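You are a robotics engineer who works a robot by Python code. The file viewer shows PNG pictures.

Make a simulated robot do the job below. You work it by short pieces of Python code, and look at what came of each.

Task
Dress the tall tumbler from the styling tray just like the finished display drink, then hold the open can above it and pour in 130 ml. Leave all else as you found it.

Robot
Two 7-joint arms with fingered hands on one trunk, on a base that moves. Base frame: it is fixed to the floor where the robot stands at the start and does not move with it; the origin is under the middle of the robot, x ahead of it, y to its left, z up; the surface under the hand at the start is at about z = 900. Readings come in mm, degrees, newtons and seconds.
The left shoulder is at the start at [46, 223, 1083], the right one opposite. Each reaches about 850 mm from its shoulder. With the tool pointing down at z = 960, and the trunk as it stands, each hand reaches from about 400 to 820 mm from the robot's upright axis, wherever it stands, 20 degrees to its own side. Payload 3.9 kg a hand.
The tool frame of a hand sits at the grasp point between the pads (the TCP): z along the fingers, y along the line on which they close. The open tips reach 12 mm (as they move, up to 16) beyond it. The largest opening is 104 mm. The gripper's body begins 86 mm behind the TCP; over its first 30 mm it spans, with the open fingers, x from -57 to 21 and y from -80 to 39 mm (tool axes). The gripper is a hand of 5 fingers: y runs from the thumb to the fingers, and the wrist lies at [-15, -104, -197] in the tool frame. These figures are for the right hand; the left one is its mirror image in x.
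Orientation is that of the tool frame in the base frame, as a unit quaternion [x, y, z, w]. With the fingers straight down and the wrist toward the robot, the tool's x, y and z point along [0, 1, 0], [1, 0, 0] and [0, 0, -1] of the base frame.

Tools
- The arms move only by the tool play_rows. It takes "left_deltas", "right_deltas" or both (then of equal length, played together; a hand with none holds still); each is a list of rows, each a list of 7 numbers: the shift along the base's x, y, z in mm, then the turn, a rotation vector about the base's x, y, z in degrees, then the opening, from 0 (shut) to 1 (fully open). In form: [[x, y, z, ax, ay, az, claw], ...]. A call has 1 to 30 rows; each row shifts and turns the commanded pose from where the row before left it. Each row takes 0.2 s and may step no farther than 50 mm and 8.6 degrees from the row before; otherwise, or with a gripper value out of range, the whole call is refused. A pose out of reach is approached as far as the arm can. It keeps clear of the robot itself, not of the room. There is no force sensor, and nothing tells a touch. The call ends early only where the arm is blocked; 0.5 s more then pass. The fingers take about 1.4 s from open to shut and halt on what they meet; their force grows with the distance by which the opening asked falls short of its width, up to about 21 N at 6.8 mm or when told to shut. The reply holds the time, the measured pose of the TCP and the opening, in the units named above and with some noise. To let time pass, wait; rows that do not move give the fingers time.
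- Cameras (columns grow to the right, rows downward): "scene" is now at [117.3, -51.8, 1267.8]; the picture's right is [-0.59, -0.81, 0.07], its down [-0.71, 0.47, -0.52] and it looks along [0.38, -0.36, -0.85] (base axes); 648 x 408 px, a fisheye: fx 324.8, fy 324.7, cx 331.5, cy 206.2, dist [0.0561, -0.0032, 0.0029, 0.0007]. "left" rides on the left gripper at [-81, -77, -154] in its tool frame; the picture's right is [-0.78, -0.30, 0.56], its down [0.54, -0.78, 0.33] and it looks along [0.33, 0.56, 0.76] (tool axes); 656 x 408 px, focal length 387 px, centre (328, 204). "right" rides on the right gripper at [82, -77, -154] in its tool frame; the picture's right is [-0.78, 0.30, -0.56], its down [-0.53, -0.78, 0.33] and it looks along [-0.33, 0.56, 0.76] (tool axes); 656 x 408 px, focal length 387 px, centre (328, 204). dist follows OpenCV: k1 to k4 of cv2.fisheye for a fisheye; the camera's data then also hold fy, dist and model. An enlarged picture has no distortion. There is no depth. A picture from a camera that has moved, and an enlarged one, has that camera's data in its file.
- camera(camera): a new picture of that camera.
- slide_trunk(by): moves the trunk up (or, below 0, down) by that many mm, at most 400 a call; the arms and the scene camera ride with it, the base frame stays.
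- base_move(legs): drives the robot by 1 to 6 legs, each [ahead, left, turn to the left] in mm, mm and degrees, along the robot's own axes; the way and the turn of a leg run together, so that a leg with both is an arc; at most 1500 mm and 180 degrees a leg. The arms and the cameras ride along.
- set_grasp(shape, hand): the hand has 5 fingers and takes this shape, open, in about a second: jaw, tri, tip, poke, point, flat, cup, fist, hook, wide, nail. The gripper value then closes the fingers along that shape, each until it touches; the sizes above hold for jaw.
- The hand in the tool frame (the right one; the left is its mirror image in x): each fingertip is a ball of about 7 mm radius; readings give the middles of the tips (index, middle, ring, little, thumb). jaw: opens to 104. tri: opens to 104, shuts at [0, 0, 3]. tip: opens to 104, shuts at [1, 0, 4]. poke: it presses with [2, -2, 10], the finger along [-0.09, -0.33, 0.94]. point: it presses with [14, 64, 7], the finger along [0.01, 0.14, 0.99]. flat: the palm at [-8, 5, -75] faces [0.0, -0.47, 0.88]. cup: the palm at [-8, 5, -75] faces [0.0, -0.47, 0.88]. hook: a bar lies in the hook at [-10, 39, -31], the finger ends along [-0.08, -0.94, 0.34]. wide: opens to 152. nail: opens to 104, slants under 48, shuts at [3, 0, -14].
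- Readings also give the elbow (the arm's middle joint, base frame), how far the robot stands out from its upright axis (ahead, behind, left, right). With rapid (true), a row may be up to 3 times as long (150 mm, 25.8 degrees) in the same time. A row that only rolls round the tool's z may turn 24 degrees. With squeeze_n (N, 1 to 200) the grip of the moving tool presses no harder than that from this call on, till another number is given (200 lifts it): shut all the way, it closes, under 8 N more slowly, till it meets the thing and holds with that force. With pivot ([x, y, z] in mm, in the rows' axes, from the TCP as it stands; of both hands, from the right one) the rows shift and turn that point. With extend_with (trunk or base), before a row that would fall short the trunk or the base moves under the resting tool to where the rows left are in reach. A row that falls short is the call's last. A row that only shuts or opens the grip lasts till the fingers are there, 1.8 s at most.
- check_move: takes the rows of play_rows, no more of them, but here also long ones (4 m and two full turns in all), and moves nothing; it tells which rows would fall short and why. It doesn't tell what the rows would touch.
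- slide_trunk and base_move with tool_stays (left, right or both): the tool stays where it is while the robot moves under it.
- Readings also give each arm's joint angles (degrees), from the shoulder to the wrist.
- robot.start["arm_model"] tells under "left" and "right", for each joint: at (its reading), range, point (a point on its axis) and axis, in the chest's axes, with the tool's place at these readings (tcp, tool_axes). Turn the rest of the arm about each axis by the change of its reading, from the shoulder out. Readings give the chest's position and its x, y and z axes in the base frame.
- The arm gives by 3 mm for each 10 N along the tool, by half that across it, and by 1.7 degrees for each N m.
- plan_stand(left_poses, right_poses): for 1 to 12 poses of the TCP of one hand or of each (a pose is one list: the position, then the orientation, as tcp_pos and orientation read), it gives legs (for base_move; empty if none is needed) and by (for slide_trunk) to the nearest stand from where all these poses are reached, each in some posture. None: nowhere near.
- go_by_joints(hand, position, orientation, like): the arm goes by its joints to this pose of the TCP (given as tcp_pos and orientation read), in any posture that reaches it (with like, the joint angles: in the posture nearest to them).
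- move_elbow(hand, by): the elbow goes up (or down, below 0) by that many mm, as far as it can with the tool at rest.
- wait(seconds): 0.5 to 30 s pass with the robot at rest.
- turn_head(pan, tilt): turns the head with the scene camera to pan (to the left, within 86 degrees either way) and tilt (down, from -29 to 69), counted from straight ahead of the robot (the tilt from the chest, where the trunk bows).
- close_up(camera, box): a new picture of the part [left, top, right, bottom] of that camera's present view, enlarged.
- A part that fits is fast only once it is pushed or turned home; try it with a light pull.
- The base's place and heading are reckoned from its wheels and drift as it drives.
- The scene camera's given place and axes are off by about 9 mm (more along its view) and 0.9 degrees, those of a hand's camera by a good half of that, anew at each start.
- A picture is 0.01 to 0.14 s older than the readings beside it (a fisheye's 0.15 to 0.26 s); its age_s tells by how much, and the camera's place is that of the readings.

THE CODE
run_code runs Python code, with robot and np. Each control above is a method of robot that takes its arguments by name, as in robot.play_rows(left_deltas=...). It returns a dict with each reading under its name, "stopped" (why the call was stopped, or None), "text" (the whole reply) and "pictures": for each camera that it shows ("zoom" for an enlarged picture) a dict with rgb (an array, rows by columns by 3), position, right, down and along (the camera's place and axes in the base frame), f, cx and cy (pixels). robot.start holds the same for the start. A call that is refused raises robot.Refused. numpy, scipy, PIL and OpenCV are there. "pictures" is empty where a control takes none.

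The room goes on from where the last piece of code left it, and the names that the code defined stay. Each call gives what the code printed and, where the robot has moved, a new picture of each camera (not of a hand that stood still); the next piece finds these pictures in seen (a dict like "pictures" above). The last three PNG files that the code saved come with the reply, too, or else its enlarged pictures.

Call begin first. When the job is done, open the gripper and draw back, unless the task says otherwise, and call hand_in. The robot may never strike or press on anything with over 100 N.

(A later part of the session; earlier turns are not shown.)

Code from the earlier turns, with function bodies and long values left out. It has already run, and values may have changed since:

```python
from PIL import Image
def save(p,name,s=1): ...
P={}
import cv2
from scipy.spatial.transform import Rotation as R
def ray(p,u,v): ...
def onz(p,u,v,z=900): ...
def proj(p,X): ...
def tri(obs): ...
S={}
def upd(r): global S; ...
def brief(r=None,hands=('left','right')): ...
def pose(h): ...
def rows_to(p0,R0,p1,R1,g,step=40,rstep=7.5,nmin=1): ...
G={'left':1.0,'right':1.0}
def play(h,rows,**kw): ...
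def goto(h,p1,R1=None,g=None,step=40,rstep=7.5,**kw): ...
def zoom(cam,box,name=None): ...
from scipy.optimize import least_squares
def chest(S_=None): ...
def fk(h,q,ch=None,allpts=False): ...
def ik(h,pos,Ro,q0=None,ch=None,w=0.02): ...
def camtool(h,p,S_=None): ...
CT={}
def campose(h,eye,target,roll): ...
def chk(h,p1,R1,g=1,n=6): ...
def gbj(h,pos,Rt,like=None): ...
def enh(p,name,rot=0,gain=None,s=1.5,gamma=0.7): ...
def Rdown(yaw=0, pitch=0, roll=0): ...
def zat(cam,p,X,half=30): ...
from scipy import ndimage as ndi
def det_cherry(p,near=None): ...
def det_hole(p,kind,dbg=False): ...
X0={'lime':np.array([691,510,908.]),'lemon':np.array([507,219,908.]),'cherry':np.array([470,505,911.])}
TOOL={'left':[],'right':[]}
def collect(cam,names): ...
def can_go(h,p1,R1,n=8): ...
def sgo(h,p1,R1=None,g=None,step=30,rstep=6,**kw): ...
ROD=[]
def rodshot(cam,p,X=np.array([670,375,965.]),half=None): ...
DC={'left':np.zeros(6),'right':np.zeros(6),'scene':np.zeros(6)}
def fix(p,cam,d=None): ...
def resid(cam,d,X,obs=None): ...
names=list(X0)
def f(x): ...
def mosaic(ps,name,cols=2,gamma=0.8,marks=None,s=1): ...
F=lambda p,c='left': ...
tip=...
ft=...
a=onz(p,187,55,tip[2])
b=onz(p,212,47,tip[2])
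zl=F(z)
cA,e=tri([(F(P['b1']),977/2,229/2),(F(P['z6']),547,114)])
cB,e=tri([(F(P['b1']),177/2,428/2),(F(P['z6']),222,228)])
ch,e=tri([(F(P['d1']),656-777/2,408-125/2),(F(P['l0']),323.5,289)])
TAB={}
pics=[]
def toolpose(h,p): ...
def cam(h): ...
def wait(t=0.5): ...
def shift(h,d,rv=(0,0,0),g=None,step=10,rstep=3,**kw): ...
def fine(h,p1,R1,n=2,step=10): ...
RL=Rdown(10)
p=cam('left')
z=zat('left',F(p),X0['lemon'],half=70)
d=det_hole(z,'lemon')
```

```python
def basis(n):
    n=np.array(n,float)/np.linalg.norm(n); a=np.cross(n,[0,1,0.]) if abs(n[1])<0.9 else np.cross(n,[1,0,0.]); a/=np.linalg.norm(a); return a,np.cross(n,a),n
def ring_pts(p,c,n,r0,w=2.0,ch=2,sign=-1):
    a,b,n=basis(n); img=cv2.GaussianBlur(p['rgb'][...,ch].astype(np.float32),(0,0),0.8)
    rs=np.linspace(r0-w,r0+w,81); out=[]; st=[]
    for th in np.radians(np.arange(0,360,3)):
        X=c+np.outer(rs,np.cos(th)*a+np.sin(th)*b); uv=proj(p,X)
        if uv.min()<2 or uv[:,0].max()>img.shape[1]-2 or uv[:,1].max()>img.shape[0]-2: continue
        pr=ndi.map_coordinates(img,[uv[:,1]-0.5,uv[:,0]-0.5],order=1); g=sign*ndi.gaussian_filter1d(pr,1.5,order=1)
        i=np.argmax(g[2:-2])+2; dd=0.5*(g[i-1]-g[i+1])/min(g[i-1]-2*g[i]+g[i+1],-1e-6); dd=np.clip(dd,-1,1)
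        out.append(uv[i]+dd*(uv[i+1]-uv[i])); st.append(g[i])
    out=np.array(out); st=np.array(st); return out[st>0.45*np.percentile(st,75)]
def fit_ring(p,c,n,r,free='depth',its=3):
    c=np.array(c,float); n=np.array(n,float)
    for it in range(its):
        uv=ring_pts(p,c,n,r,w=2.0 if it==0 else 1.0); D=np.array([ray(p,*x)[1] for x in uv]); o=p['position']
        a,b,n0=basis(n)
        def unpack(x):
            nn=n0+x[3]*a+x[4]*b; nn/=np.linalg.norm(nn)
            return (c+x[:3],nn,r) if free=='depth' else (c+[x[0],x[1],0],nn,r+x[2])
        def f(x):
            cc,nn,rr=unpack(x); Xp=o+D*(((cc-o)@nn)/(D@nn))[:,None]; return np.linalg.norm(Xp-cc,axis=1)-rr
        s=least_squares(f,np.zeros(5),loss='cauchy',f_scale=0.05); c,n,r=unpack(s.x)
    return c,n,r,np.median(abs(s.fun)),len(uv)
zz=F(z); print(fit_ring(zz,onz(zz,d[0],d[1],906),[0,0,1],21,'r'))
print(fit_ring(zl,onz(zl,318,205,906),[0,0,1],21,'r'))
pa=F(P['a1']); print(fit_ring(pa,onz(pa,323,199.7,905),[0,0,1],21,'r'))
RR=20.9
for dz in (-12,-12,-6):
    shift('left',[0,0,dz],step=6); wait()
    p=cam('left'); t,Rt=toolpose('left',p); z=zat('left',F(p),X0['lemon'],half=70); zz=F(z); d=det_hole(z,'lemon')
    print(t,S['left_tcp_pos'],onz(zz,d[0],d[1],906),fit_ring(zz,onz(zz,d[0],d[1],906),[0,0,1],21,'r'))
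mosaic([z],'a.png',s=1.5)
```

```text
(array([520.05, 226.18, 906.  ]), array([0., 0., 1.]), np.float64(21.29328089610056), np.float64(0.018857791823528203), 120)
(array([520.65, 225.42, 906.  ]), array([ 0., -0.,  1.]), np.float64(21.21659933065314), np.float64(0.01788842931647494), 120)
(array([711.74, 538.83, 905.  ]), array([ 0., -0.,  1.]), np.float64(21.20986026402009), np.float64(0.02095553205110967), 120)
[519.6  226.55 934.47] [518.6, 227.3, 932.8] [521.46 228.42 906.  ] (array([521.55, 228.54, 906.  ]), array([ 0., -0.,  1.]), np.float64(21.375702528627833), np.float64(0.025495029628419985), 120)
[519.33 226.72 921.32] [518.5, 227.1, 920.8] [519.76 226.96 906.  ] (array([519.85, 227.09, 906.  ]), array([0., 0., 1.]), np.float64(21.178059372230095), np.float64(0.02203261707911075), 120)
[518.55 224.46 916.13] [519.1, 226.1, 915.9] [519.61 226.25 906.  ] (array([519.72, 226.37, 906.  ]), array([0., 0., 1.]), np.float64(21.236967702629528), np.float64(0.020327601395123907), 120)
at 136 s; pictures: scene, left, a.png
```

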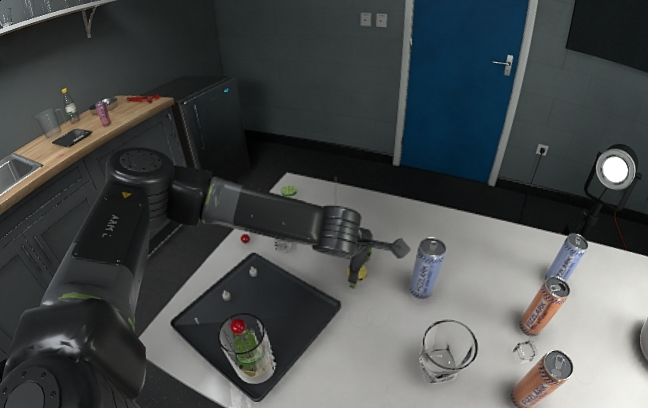

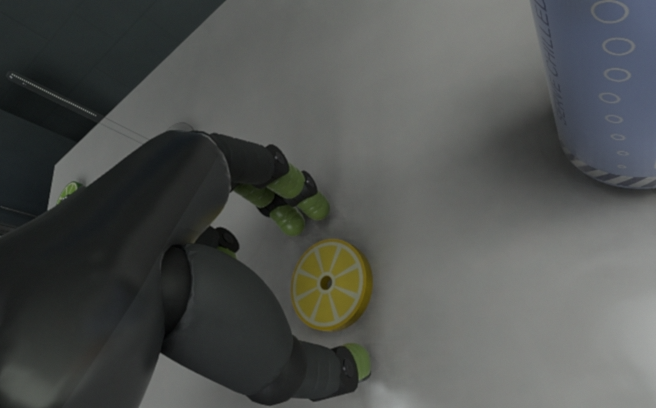

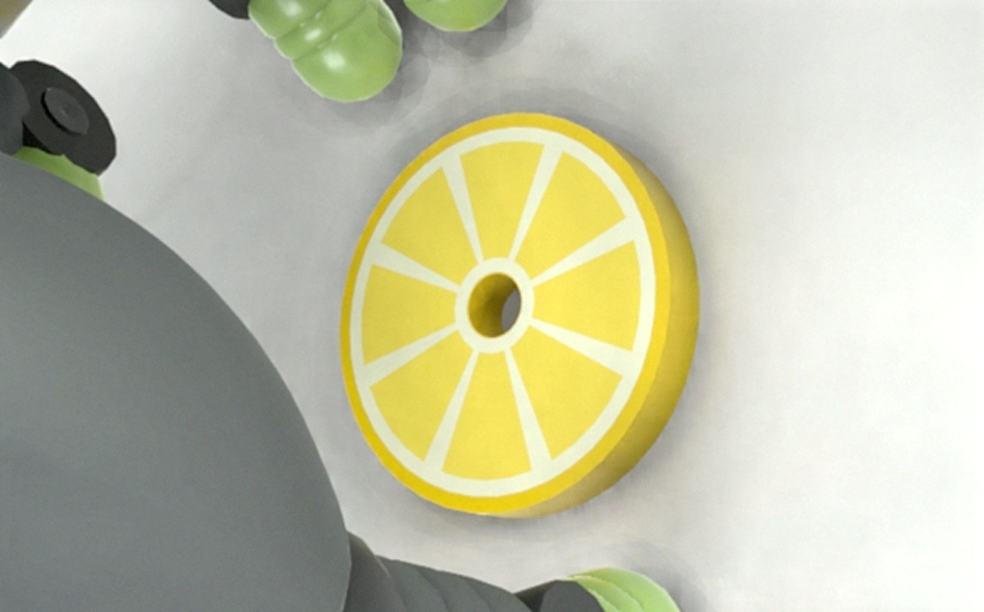

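```python
RR=21.24
def intool(h,p):
    # picture with its (calibrated) camera expressed in the tool frame
    t,Rt=toolpose(h,p); q=fix(p,h); Ri=Rt.inv()
    q['position']=Ri.apply(q['position']-t)
    for k in ('right','down','along'): q[k]=Ri.apply(q[k])
    return q
def slice_in_tool(h,guess=(0,0,5),half=72):
    p=cam(h); z=zat(h,intool(h,p),np.array(guess,float),half=half); q=intool(h,z); d=det_hole(z,'x')
    c0=onz(q,d[0],d[1],guess[2]) if d is not None else np.array(guess,float)
    c,n,r,e,k=fit_ring(q,c0,[0,0,1],RR,'depth',its=4)
    return c,n,e,k,z
c,n,e,k,z=slice_in_tool('left',(0,0,10)); print(c,n.round(3).tolist(),e,k)
q=intool('left',z)
for th in (7,8,9):
    print(th,np.linalg.norm(onz(q,699/1.5,300/1.5,c[2]+th)[:2]-c[:2]),np.linalg.norm(onz(q,665/1.5,410/1.5,c[2]+th)[:2]-c[:2]),np.linalg.norm(onz(q,340/1.5,330/1.5,c[2])[:2]-c[:2]))
Rt=pose('left')[1]
shift('left',Rt.apply([c[0],c[1]-0.0,c[2]-5]),step=3); wait()
for i in range(4):
    c,n,e,k,z=slice_in_tool('left',(0,0,4)); print(c,n.round(3).tolist(),e,k,S['left_tcp_pos'],np.array(S['left_fingertips'])[[0,1,4]].tolist())
    if c[2]<2.7: break
    shift('left',[0,0,-1.0]); wait()
mosaic([z],'a.png',s=1.5)
```

```text
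[ 1.67  1.45 10.06] [-0.001, -0.002, 1.0] 0.02220053946006928 120
7 25.805211528685707 24.793065785969546 20.723978347054494
8 25.299819785664525 24.268899162713023 20.723978347054494
9 24.79603301743332 23.7456966199058 20.723978347054494
[-0.43 -0.84  6.07] [-0.003, -0.006, 1.0] 0.020453145475027412 120 [519.7, 228.5, 911.3] [[-9.2, 38.5, 3.7], [9.8, 39.5, 4.3], [-0.3, -40.8, 3.0]]
[-0.21 -1.13  6.35] [0.0, -0.008, 1.0] 0.01646791584628815 120 [520.9, 228.3, 911.8] [[-9.2, 38.5, 3.7], [9.8, 39.5, 4.3], [-0.6, -39.9, 3.2]]
[-0.03 -1.65  6.31] [-0.001, -0.009, 1.0] 0.019254725158093677 120 [521.4, 228.1, 911.8] [[-9.2, 38.5, 3.7], [9.8, 39.5, 4.3], [-0.6, -39.9, 3.2]]
[-0.39 -1.31  5.65] [-0.001, -0.011, 1.0] 0.020800736201296743 120 [520.2, 227.4, 911.2] [[-9.2, 38.5, 3.7], [8.9, 39.4, 3.5], [-0.6, -40.5, 1.8]]
at 141 s; pictures: scene, left, a.png
```

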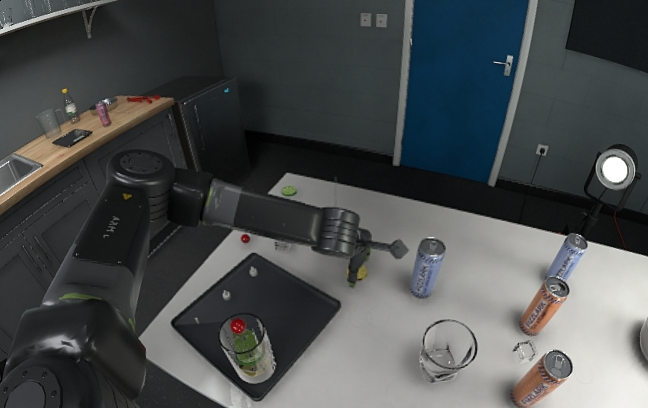

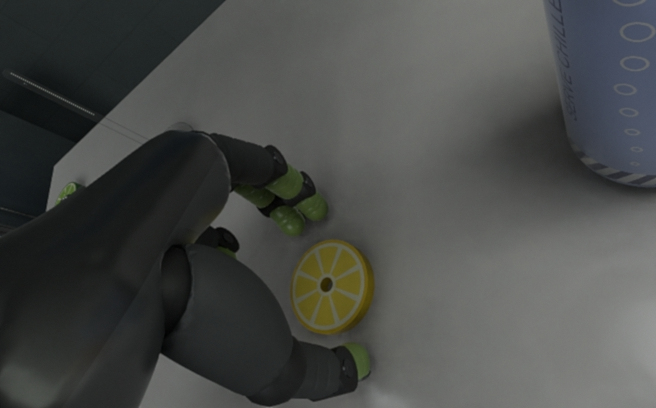

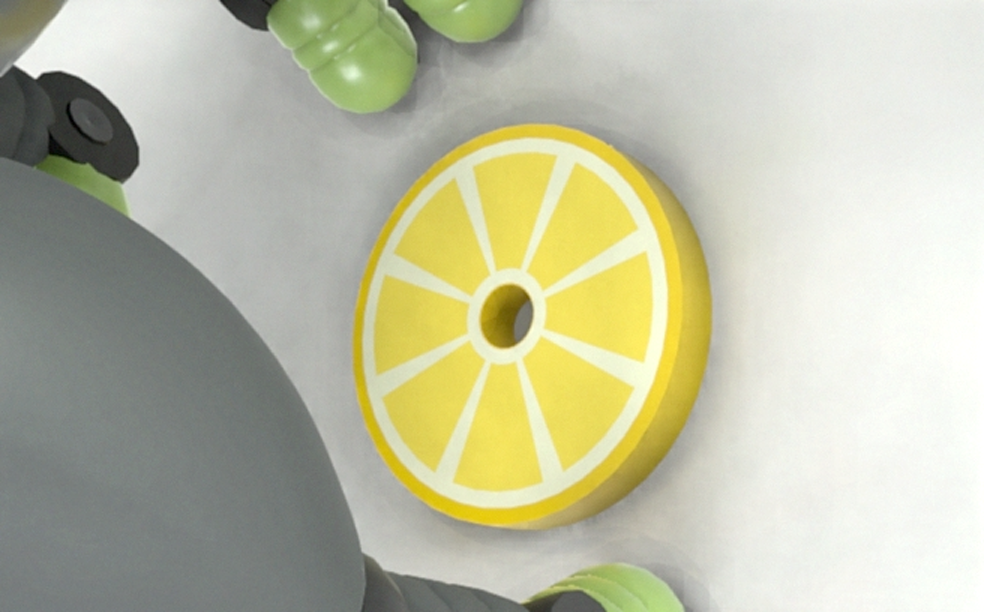

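```python
q=intool('left',z)
for th in (7,8,9):
    print(th,np.linalg.norm(onz(q,711/1.5,310/1.5,c[2]+th)[:2]-c[:2]),np.linalg.norm(onz(q,680/1.5,420/1.5,c[2]+th)[:2]-c[:2]),np.linalg.norm(onz(q,352/1.5,340/1.5,c[2])[:2]-c[:2]))
shift('left',[0,0,4.0]); wait()
def f(x):
    X={n:x[6+3*i:9+3*i] for i,n in enumerate(names)}
    return np.r_[resid('left',x[:6],X).ravel()/0.6,x[:3]/4,x[3:6]/0.5,(X['lemon'][2]-908)/0.3,(X['lime'][2]-908)/0.5]
s=least_squares(f,np.r_[DC['left'],np.concatenate([X0[n] for n in names])],loss='soft_l1',f_scale=2)
print(s.x); X={n:s.x[6+3*i:9+3*i] for i,n in enumerate(names)}; print(resid('left',s.x[:6],X).std())
DCold=DC['left'].copy(); DC['left']=s.x[:6]; X0.update(X)
c,n,e,k,z=slice_in_tool('left',(0,0,4)); print(c,n.round(3).tolist(),e,k,S['left_tcp_pos'])
# fingertips as seen: overlay
q=intool('left',cam('left')); z=zoom('left',[200,170,470,400]); q=intool('left',z)
a=np.ascontiguousarray(cv2.resize(np.clip((z['rgb']/255.*2)**0.8*255,0,255).astype(np.uint8),None,fx=2,fy=2,interpolation=cv2.INTER_CUBIC))
for tp in np.array(S['left_fingertips'])[[0,1,4]]:
    u,v=proj(q,tp)*2; cv2.circle(a,(int(u),int(v)),int(2*7*q['f']/((tp-q['position'])@q['along'])),(255,0,0),1)
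Image.fromarray(a).save('a.png')
```

```text
7 22.83999162394838 22.146104171366908 22.82250692280441
8 22.328153593075434 21.615545467444978 22.82250692280441
9 21.818459202668564 21.08630495738751 22.82250692280441
[  3.4   -2.67  -0.63  -0.24   0.01  -0.21 711.63 537.8  907.64 520.12 226.86 907.93 482.11 514.17 910.67]
0.6728332550230974
[-0.63 -1.43  5.52] [-0.002, -0.006, 1.0] 0.020653236068378433 120 [519.6, 227.6, 913.1]
at 143 s; pictures: scene, a.png
```

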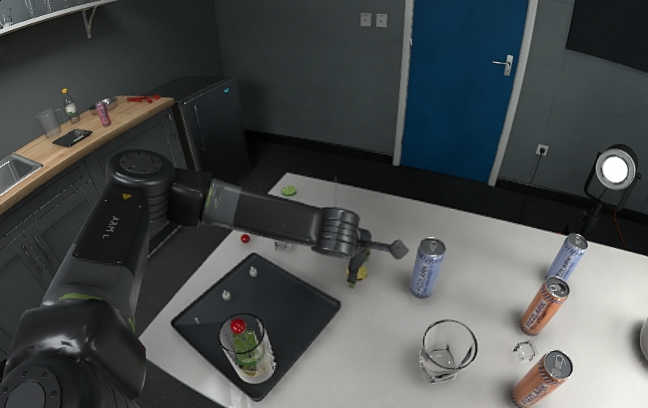

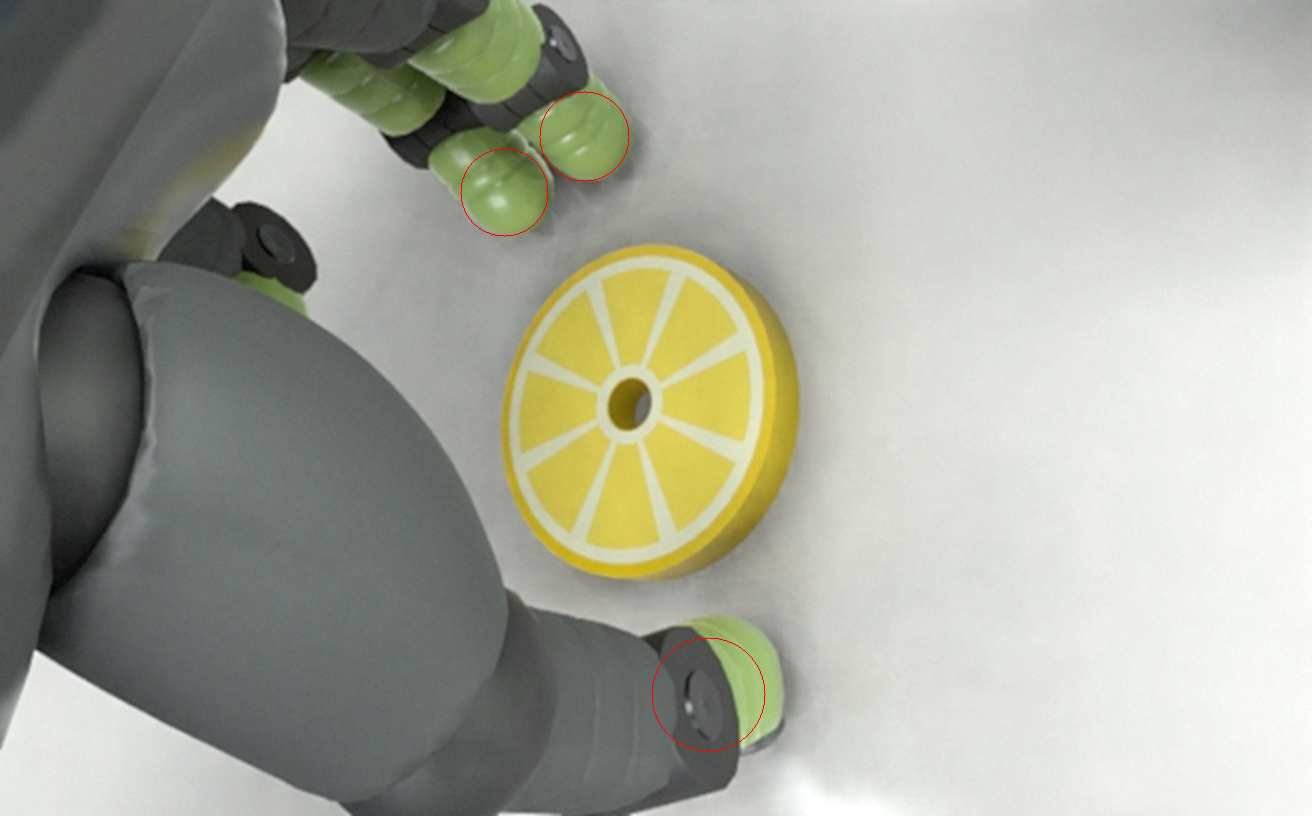

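```python
def f(x):
    X={n:x[6+3*i:9+3*i] for i,n in enumerate(names)}
    return np.r_[resid('left',x[:6],X).ravel()/0.6,x[:3]/4,x[3:6]/0.5,(X['lemon'][2]-907)/0.3,(X['lime'][2]-907)/0.5]
s=least_squares(f,np.r_[DC['left'],np.concatenate([X0[n] for n in names])],loss='soft_l1',f_scale=2)
print(s.x); X={n:s.x[6+3*i:9+3*i] for i,n in enumerate(names)}; DC['left']=s.x[:6]; X0.update(X)
pa=F(P['a1']); print(fit_ring(pa,onz(pa,323,199.7,907),[0,0,1],21,'r'))
shift('left',[0,0,-1.0]); wait()
c,n,e,k,z=slice_in_tool('left',(0,0,4)); print(c,n.round(3).tolist(),e,k,S['left_tcp_pos'])
play('left',[[0,0,0,0,0,0,0.52]]); 
play('left',[[0,0,0,0,0,0,0.0]],squeeze_n=5); wait()
print(S['left_grip_width'],S['left_fingertips'])
c,n,e,k,z1=slice_in_tool('left',(0,0,4)); print(c,n.round(3).tolist(),e,k,S['left_tcp_pos'])
shift('left',[0,0,20],step=5); wait()
print(S['left_grip_width'],S['left_fingertips'])
c,n,e,k,z2=slice_in_tool('left',(0,0,4)); print(c,n.round(3).tolist(),e,k,S['left_tcp_pos'])
mosaic([z1,z2],'a.png')
```

```text
[  3.61  -2.69  -0.18  -0.28   0.04  -0.2  711.71 537.87 906.69 520.12 226.82 906.99 482.03 514.15 909.99]
(array([711.66, 538.65, 907.  ]), array([-0., -0.,  1.]), np.float64(21.180869965186204), np.float64(0.022029316034283042), 120)
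[-0.87 -1.55  5.47] [-0.001, -0.006, 1.0] 0.01938700622683065 120 [519.7, 227.9, 912.5]
40.0 [[-9.3, 28.0, 3.5], [9.0, 27.5, 3.4], [25.9, -4.6, -63.9], [36.7, -5.6, -69.6], [0.0, -25.4, 2.9]]
[0.28 1.92 5.72] [0.002, -0.004, 1.0] 0.023276398013880595 111 [521.5, 227.5, 911.7]
31.6 [[-9.5, 22.2, 4.1], [8.4, 24.0, 3.9], [25.2, -5.6, -63.2], [36.0, -7.1, -67.9], [-1.4, -23.6, 2.4]]
[ 0.51 -2.4   8.67] [-0.009, 0.143, 0.99] 0.02160166970167765 90 [521.3, 227.9, 929.5]
at 147 s; pictures: scene, left, a.png
```

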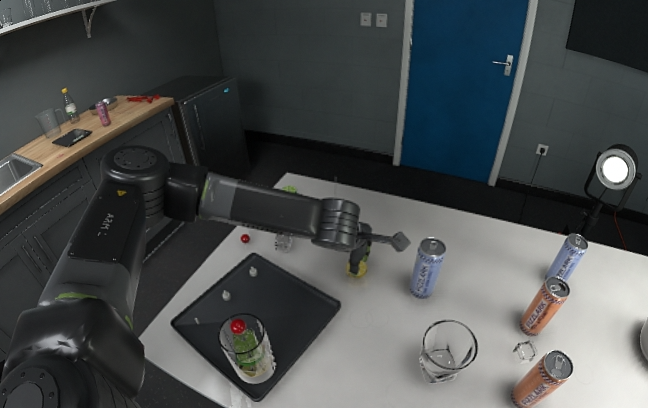

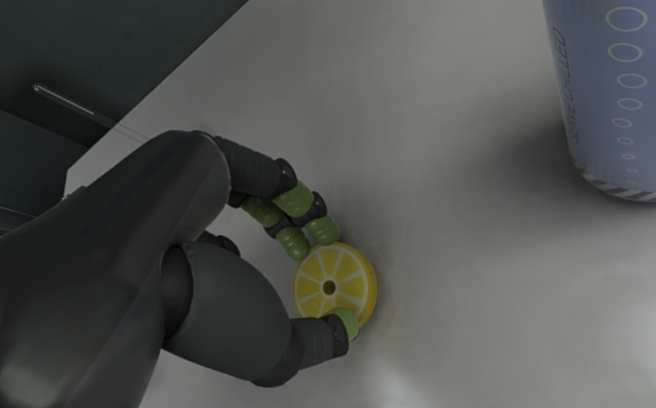

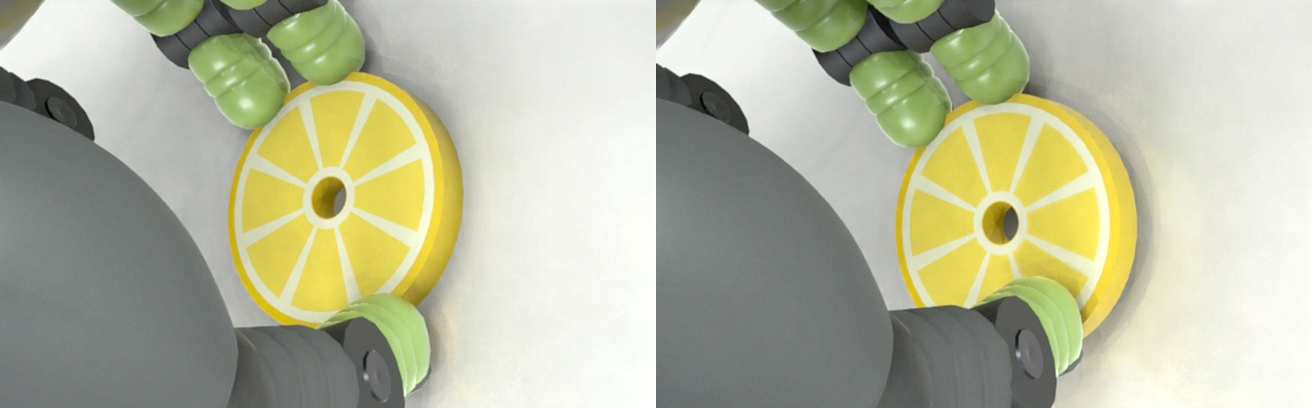

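```python
shift('left',[0,0,-13],step=7)
print(S['left_grip_width'],S['left_tcp_pos'])
play('left',[[0,0,0,0,0,0,0.55]]); wait()
c,n,e,k,z1=slice_in_tool('left',(0,0,8)); print(c,n.round(3).tolist(),e,k,S['left_tcp_pos'])
shift('left',[0,0,30],step=10); wait()
c,n,e,k,z2=slice_in_tool('left',(0,0,38)); print(c,n.round(3).tolist(),e,k,S['left_tcp_pos'])
mosaic([z1,z2],'a.png')
```

```text
31.5 [519.6, 227.4, 916.7]
[ 0.17 -1.23  9.47] [0.001, -0.001, 1.0] 0.020824238030529685 120 [519.8, 226.9, 915.9]
[-0.55 -0.93 39.32] [-0.0, -0.001, 1.0] 0.02588126749551911 120 [520.1, 227.8, 945.0]
at 152 s; pictures: scene, left, a.png
```

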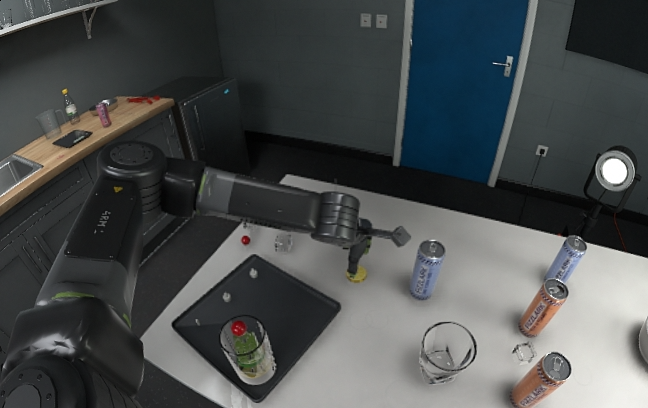

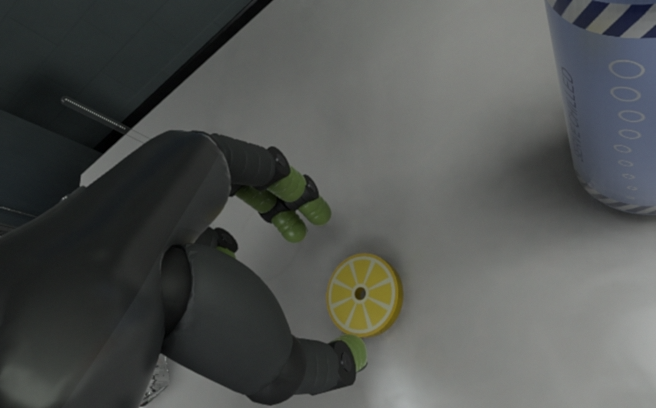

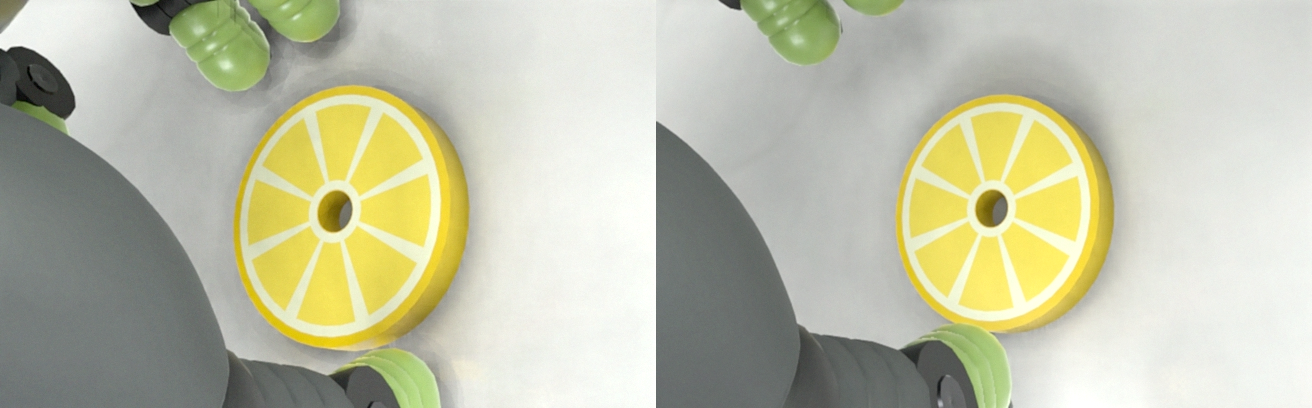

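```python
sgo('left',[520,227,1060],RL)
upd(robot.set_grasp(shape='nail',hand='left'))
play('left',[[0,0,0,0,0,0,0.47]],squeeze_n=200)
r=sgo('left',[480,200,1330],Rdown(-65,10))
upd(robot.turn_head(pan=20,tilt=15)); wait()
ps=cam('scene'); t=pose('left')[0]
z1=zat('scene',ps,t+[0,0,20],half=50); print(S['left_grip_width'],S['left_fingertips']); brief(hands=['left'])
z2=zoom('left',[230,180,430,380])
play('left',[[0,0,0,0,0,0,0.52]]); wait(); z3=zat('scene',ps,t+[0,0,20],half=50); print(S['left_grip_width'],S['left_fingertips'])
mosaic([z1,z3],'a.png'); mosaic([z2],'b.png',s=1.5)
```

```text
49.7 [[-0.4, 30.6, -13.2], [8.9, -3.4, -47.1], [25.0, -7.0, -56.2], [37.2, -8.3, -62.0], [-1.2, -32.1, -13.8]]
t 161.2 stopped None
left [480.5, 201.6, 1330.1] [0.973, 0.213, 0.017, 0.085] w 49.7 J [117.2, 49.4, -81.2, 77.9, 125.8, -80.3, -26.8] elb [215.2, 458.3, 1342.4]
54.1 [[-0.3, 33.2, -9.1], [8.9, -3.4, -47.1], [25.0, -7.0, -56.2], [37.2, -8.3, -62.0], [0.3, -34.3, -11.3]]
at 162 s; pictures: scene, left, a.png, b.png
```

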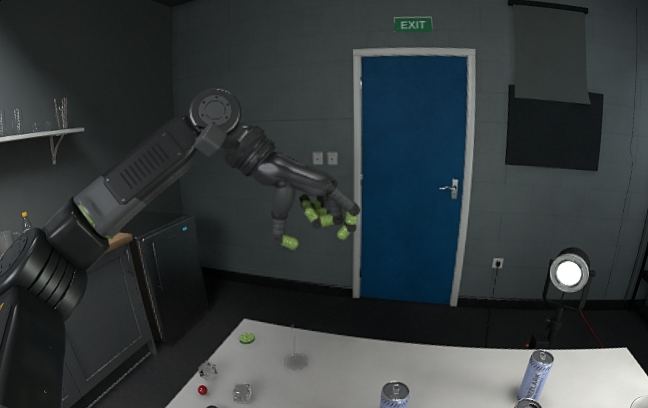

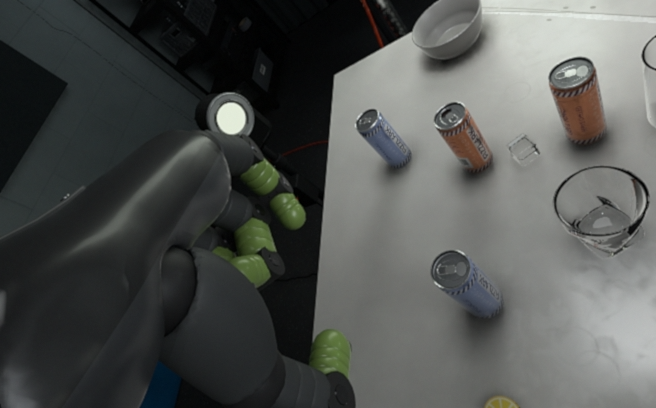

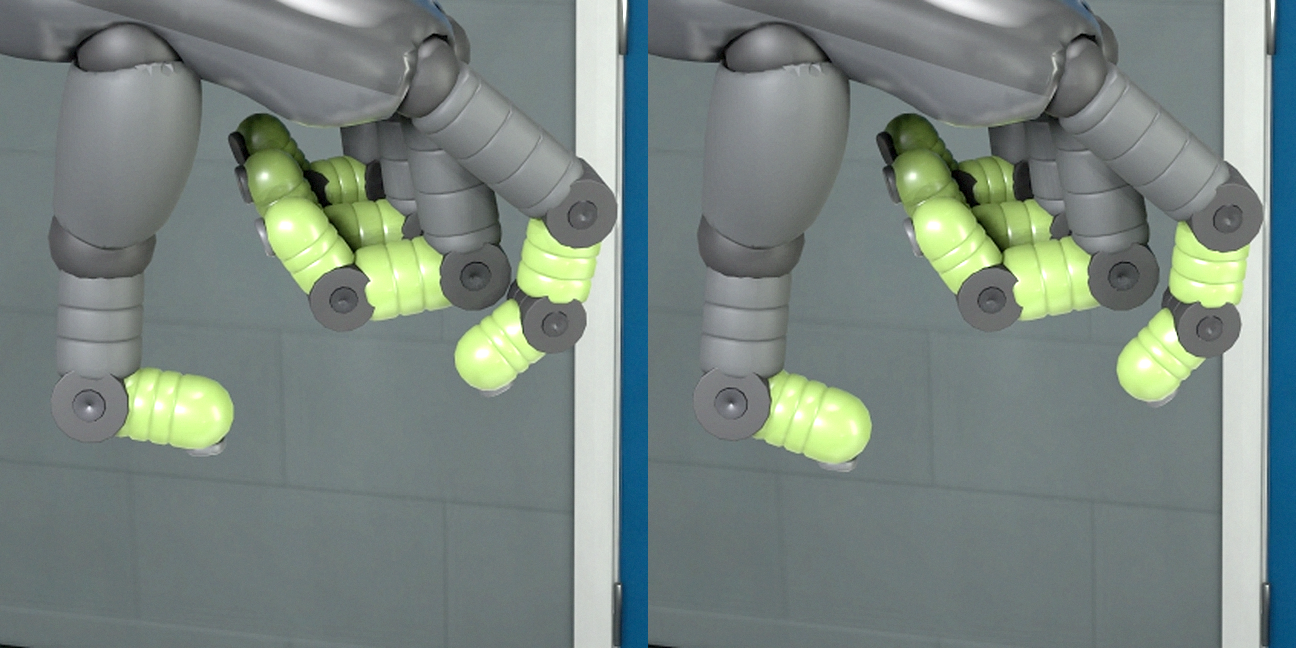

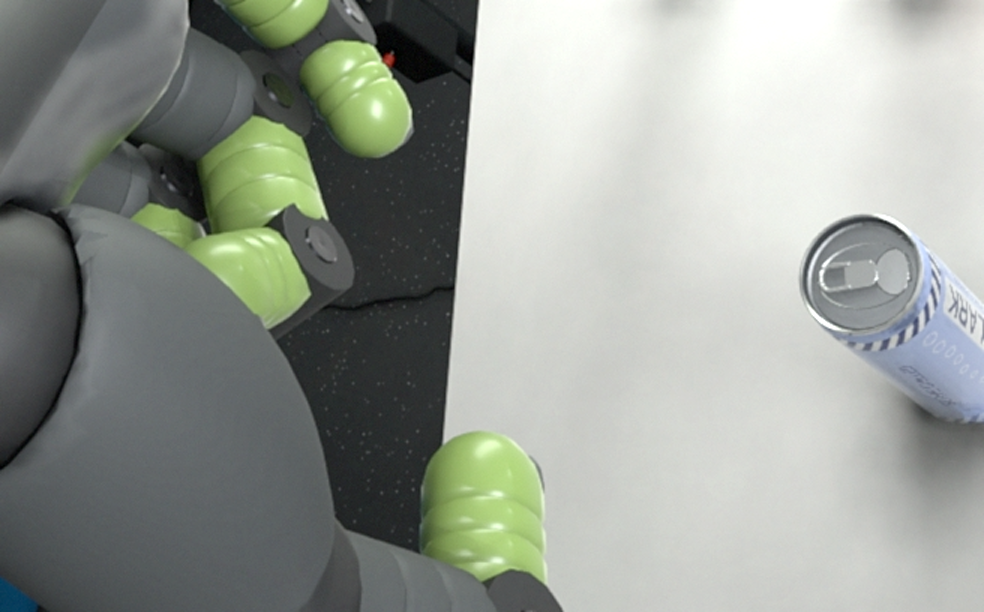

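```python
upd(robot.set_grasp(shape='tri',hand='left'))
play('left',[[0,0,0,0,0,0,0.42]])
sgo('left',[440,200,1430],Rdown(-66,0)); upd(robot.turn_head(pan=20,tilt=8)); wait()
ps=cam('scene'); t,Rt=pose('left'); print(ps['position'],t,Rt.inv().apply(ps['position']-t))
z1=zat('scene',ps,t+[0,0,15],half=52); print(S['left_grip_width'],S['left_fingertips']); brief(hands=['left'])
P['triside']=z1
mosaic([z1],'a.png',s=2)
print([proj(z1,t+Rt.apply(x))*2 for x in np.array(S['left_fingertips'])[[0,1,4]]], proj(z1,t+Rt.apply([0,0,-50]))*2,proj(z1,t)*2, z1['f']*2/np.linalg.norm(t-z1['position']))
```

```text
[  92.9   34.5 1508.9] [ 437.3  199.2 1429.3] [-381.06    9.09  -82.39]
42.5 [[-9.3, 29.2, 4.0], [8.6, 28.8, 3.8], [25.0, -7.0, -56.2], [37.1, -7.7, -62.0], [0.2, -29.9, 3.0]]
t 167.8 stopped None
left [437.3, 199.2, 1429.3] [0.978, 0.21, 0.004, 0.001] w 42.5 J [130.9, 38.0, -82.6, 62.7, 126.6, -99.0, -23.5] elb [215.9, 408.5, 1417.1]
[array([963.07, 853.32]), array([949.18, 811.53]), array([355.11, 835.14])] [650.1  291.15] [660.88 798.97] 10.107030690698203
at 168 s; pictures: scene, left, a.png
```

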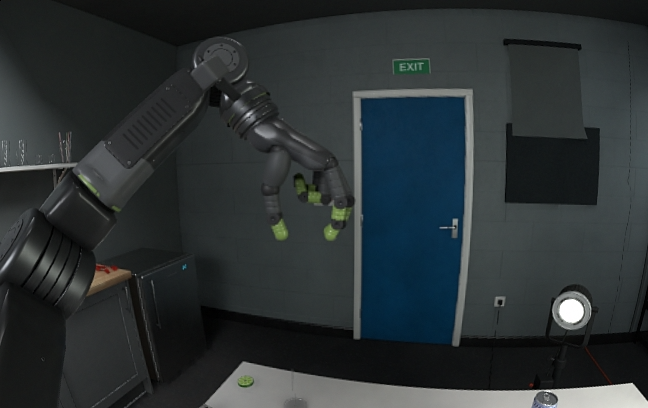

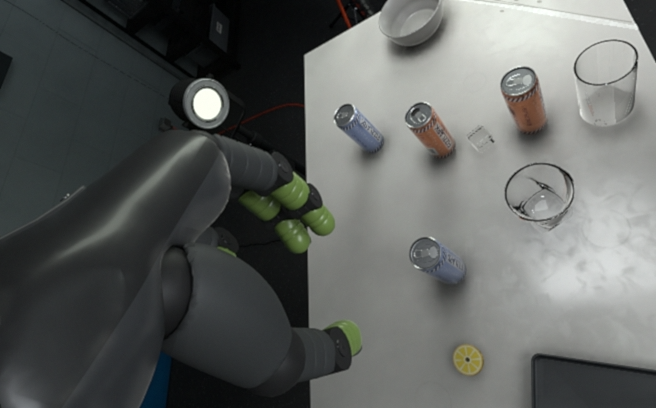

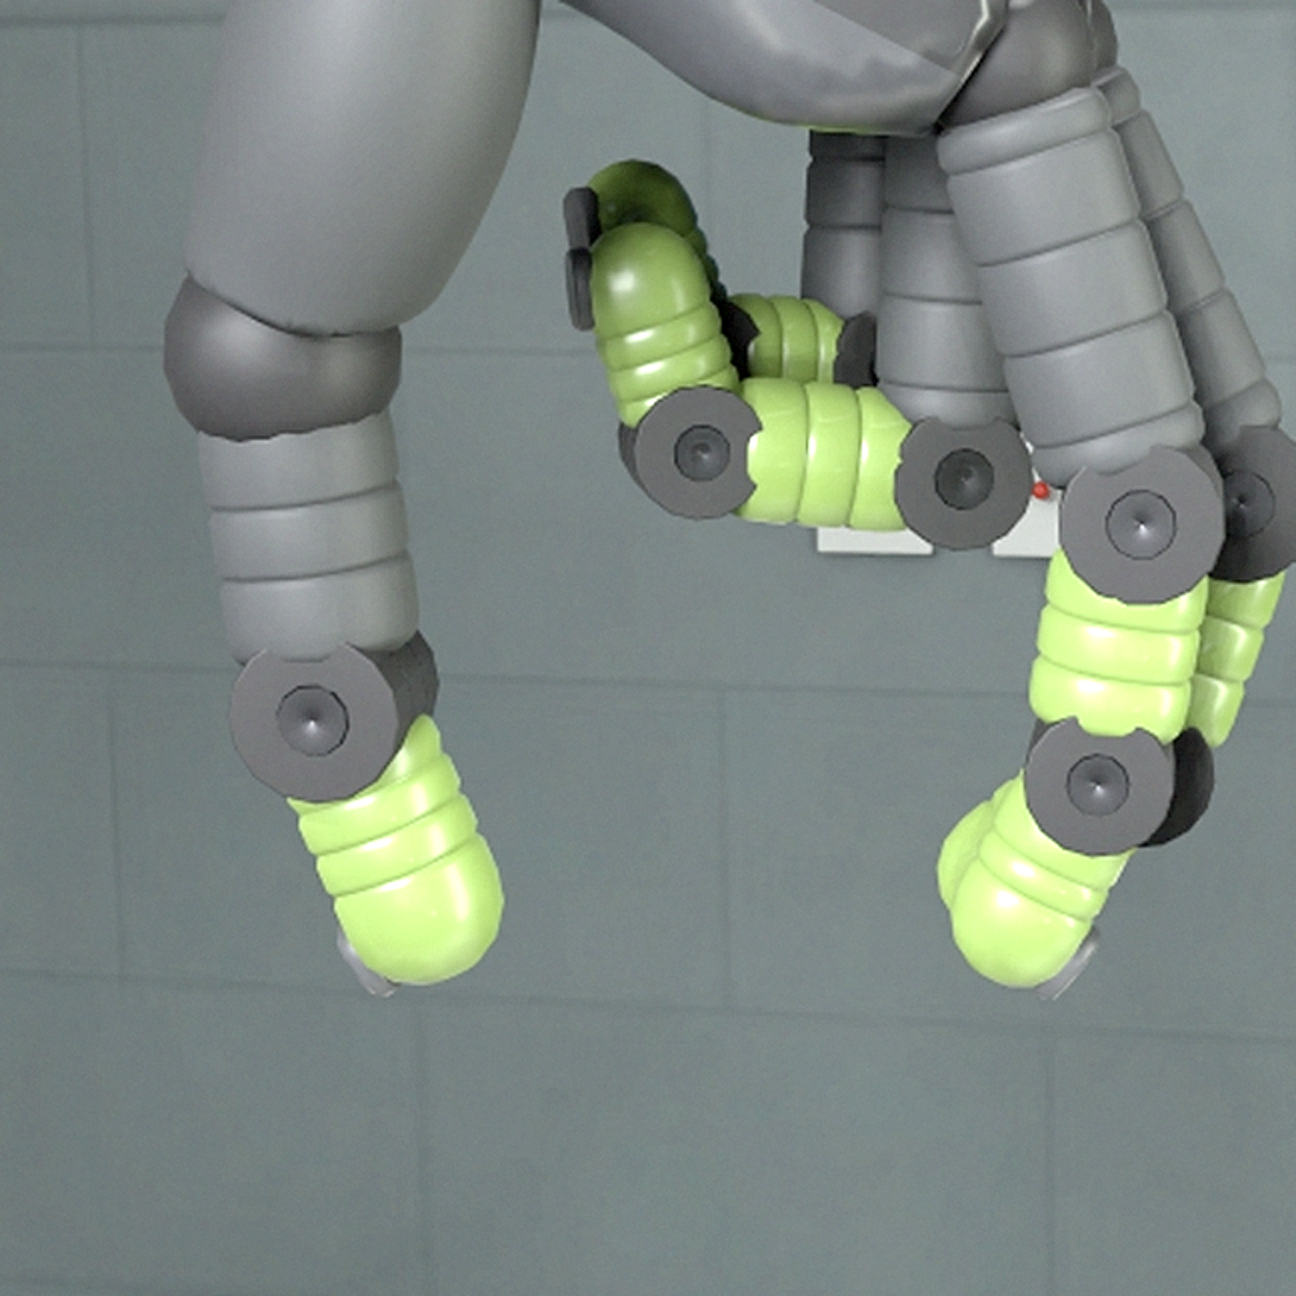

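```python
sgo('left',[500,215,1200],Rdown(-20)); play('left',[[0,0,0,0,0,0,0.56]])
RL=Rdown(10,1.0)
sgo('left',[520,227,1000],RL); sgo('left',[520,227,930],RL,step=15); wait()
def rep(g=(0,0,5),h='left'):
    c,n,e,k,z=slice_in_tool(h,g); print('c',c,'tilt',np.degrees(np.arctan2(n[:2],n[2])),'e %.3f'%e,k,'tcp',S[h+'_tcp_pos'],'w',S[h+'_grip_width'],'t',S['t']); return c,n,z
c,n,z=rep((0,0,23))
Rt=pose('left')[1]
shift('left',Rt.apply([c[0],c[1],c[2]-9]),step=5); wait()
c,n,z=rep((0,0,9))
shift('left',Rt.apply([c[0],c[1]+1,c[2]-3.5]),step=3); wait()
c,n,z=rep()
play('left',[[0,0,0,0,0,0,0.0]],squeeze_n=2); wait()
c,n,z1=rep(); print(S['left_fingertips'])
shift('left',[0,0,8],step=2); wait()
c,n,z2=rep(); wait(3); c,n,z3=rep()
mosaic([z,z1,z2,z3],'a.png')
```

```text
c [ 0.56 -0.13 24.6 ] tilt [ 0.11 -1.03] e 0.021 120 tcp [519.1, 226.7, 930.7] w 56.3 t 174.8
c [ 0.58 -0.47 10.47] tilt [ 0.02 -1.03] e 0.020 120 tcp [519.7, 227.4, 917.1] w 56.3 t 177.1
c [ 0.89 -1.34  5.77] tilt [ 0.04 -0.92] e 0.026 120 tcp [519.9, 227.7, 910.8] w 57.1 t 178.4
c [ 0.91 -4.36  5.94] tilt [ 0.16 -0.63] e 0.024 117 tcp [519.5, 227.5, 910.9] w 38.5 t 180.5
[[-9.0, 21.4, 3.6], [9.2, 22.0, 3.3], [24.9, -6.9, -57.9], [36.4, -8.4, -64.9], [0.0, -33.2, 3.4]]
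c [ 1.39 -4.04  6.67] tilt [0.63 0.23] e 0.025 108 tcp [520.3, 228.5, 917.8] w 36.5 t 182.2
c [ 1.38 -4.05  6.65] tilt [0.64 0.2 ] e 0.023 109 tcp [520.2, 228.5, 917.7] w 36.5 t 185.2
at 185 s; pictures: scene, left, a.png
```

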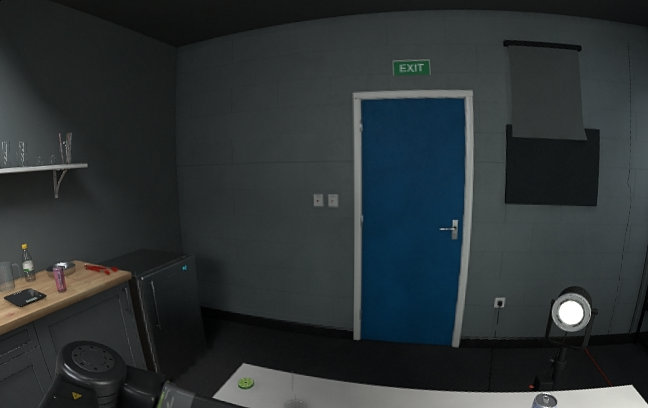

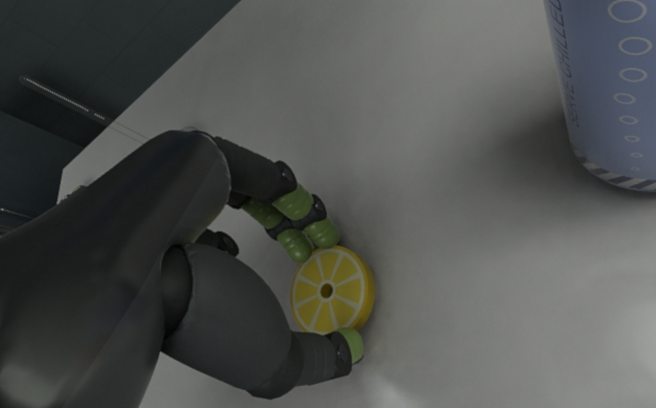

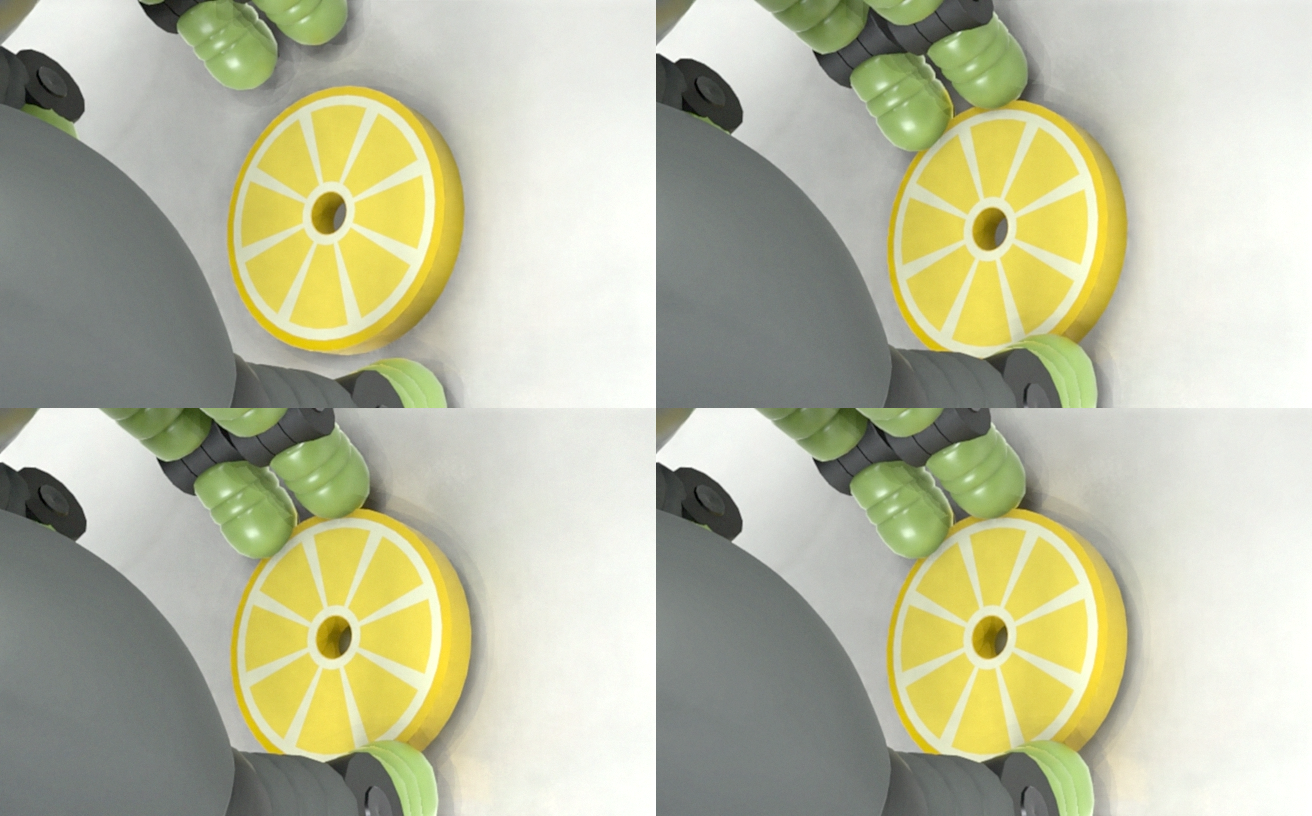

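```python
tip,e=tri([(F(ROD[0]),245,86),(F(ROD[1]),932-656,80),(F(ROD[2]),217,514-408),(F(ROD[3]),840-656,571-408),(F(P['c1']),200,53)]); print('tip ball centre',tip,e)
ft,e=tri([(F(ROD[0]),432,250),(F(ROD[1]),1084-656,282),(F(ROD[2]),378,650-408),(F(ROD[3]),1077-656,590-408),(F(P['c1']),355,277.5),(F(ROD[4]),393,223)]); print('foot',ft,e)
upd(robot.turn_head(pan=28,tilt=38))
shift('left',[0,0,12],step=4)
sgo('left',[600,270,930],Rdown(15,0),step=8,rstep=1.5); wait()
c,n,z=rep()
def fit_foot(p,c,zc=902.5,r=30,w=3.0,its=3):
    c=np.array([c[0],c[1],zc],float); img=cv2.GaussianBlur(p['rgb'].astype(np.float32).mean(2),(0,0),0.7); rgb=p['rgb'].astype(float)
    sat=(rgb.max(2)-rgb.min(2))/(rgb.max(2)+5); bad=ndi.binary_dilation((sat>0.25)|(img<0.55*np.percentile(img,60)),iterations=5)
    for it in range(its):
        ww=w if it==0 else 1.2; rs=np.linspace(r-ww,r+ww,81); pts=[]
        for th in np.radians(np.arange(0,360,3)):
            Xp=c+np.outer(rs,[np.cos(th),np.sin(th),0]); uv=proj(p,Xp)
            if uv.min()<2 or uv[:,0].max()>img.shape[1]-2 or uv[:,1].max()>img.shape[0]-2: continue
            if bad[uv[:,1].astype(int),uv[:,0].astype(int)].any(): continue
            pr=ndi.map_coordinates(img,[uv[:,1]-0.5,uv[:,0]-0.5],order=1); sg=1.0/np.linalg.norm(uv[1]-uv[0])
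            pr=np.minimum(pr,np.median(pr[-10:])+3)
            g=ndi.gaussian_filter1d(pr,sg,order=2,mode='nearest'); i=np.argmax(g[3:-3])+3; pts.append(Xp[i])
        pts=np.array(pts)
        s=least_squares(lambda x:np.hypot(pts[:,0]-x[0],pts[:,1]-x[1])-x[2],[c[0],c[1],r],loss='cauchy',f_scale=0.2)
        c[:2]=s.x[:2]; r=s.x[2]
    return c,r,np.median(abs(s.fun)),pts
out=[];mk=[]
for p in ROD[:4]+[P['c1']]:
    q=F(p); cc,r,e,pts=fit_foot(q,ft); print(cc,r,e,len(pts)); out.append(p); mk.append(proj(q,pts[::3]))
mosaic(out[1:],'a.png',marks=mk[1:])
```

```text
tip ball centre [ 680.1   363.99 1018.83] [0.4, 0.4, 0.8, 1.2, 0.6]
foot [680.24 363.75 905.51] [0.6, 0.2, 0.9, 1.4, 0.8, 1.0]
c [ 1.02 -3.93  6.56] tilt [ 0.17 -1.87] e 0.029 109 tcp [602.7, 269.6, 929.3] w 36.6 t 191.0
[680.21 364.31 902.5 ] 31.14303102853562 0.30233519254162466 120
[679.41 362.77 902.5 ] 29.33114634433237 0.10384183637309619 111
[681.2  363.64 902.5 ] 30.404506267300764 0.3122674889204262 113
[679.41 363.36 902.5 ] 30.4656725330638 0.28095552614986197 120
[680.94 364.6  902.5 ] 30.412188681649617 0.28840386158936404 120
at 191 s; pictures: scene, left, a.png
```

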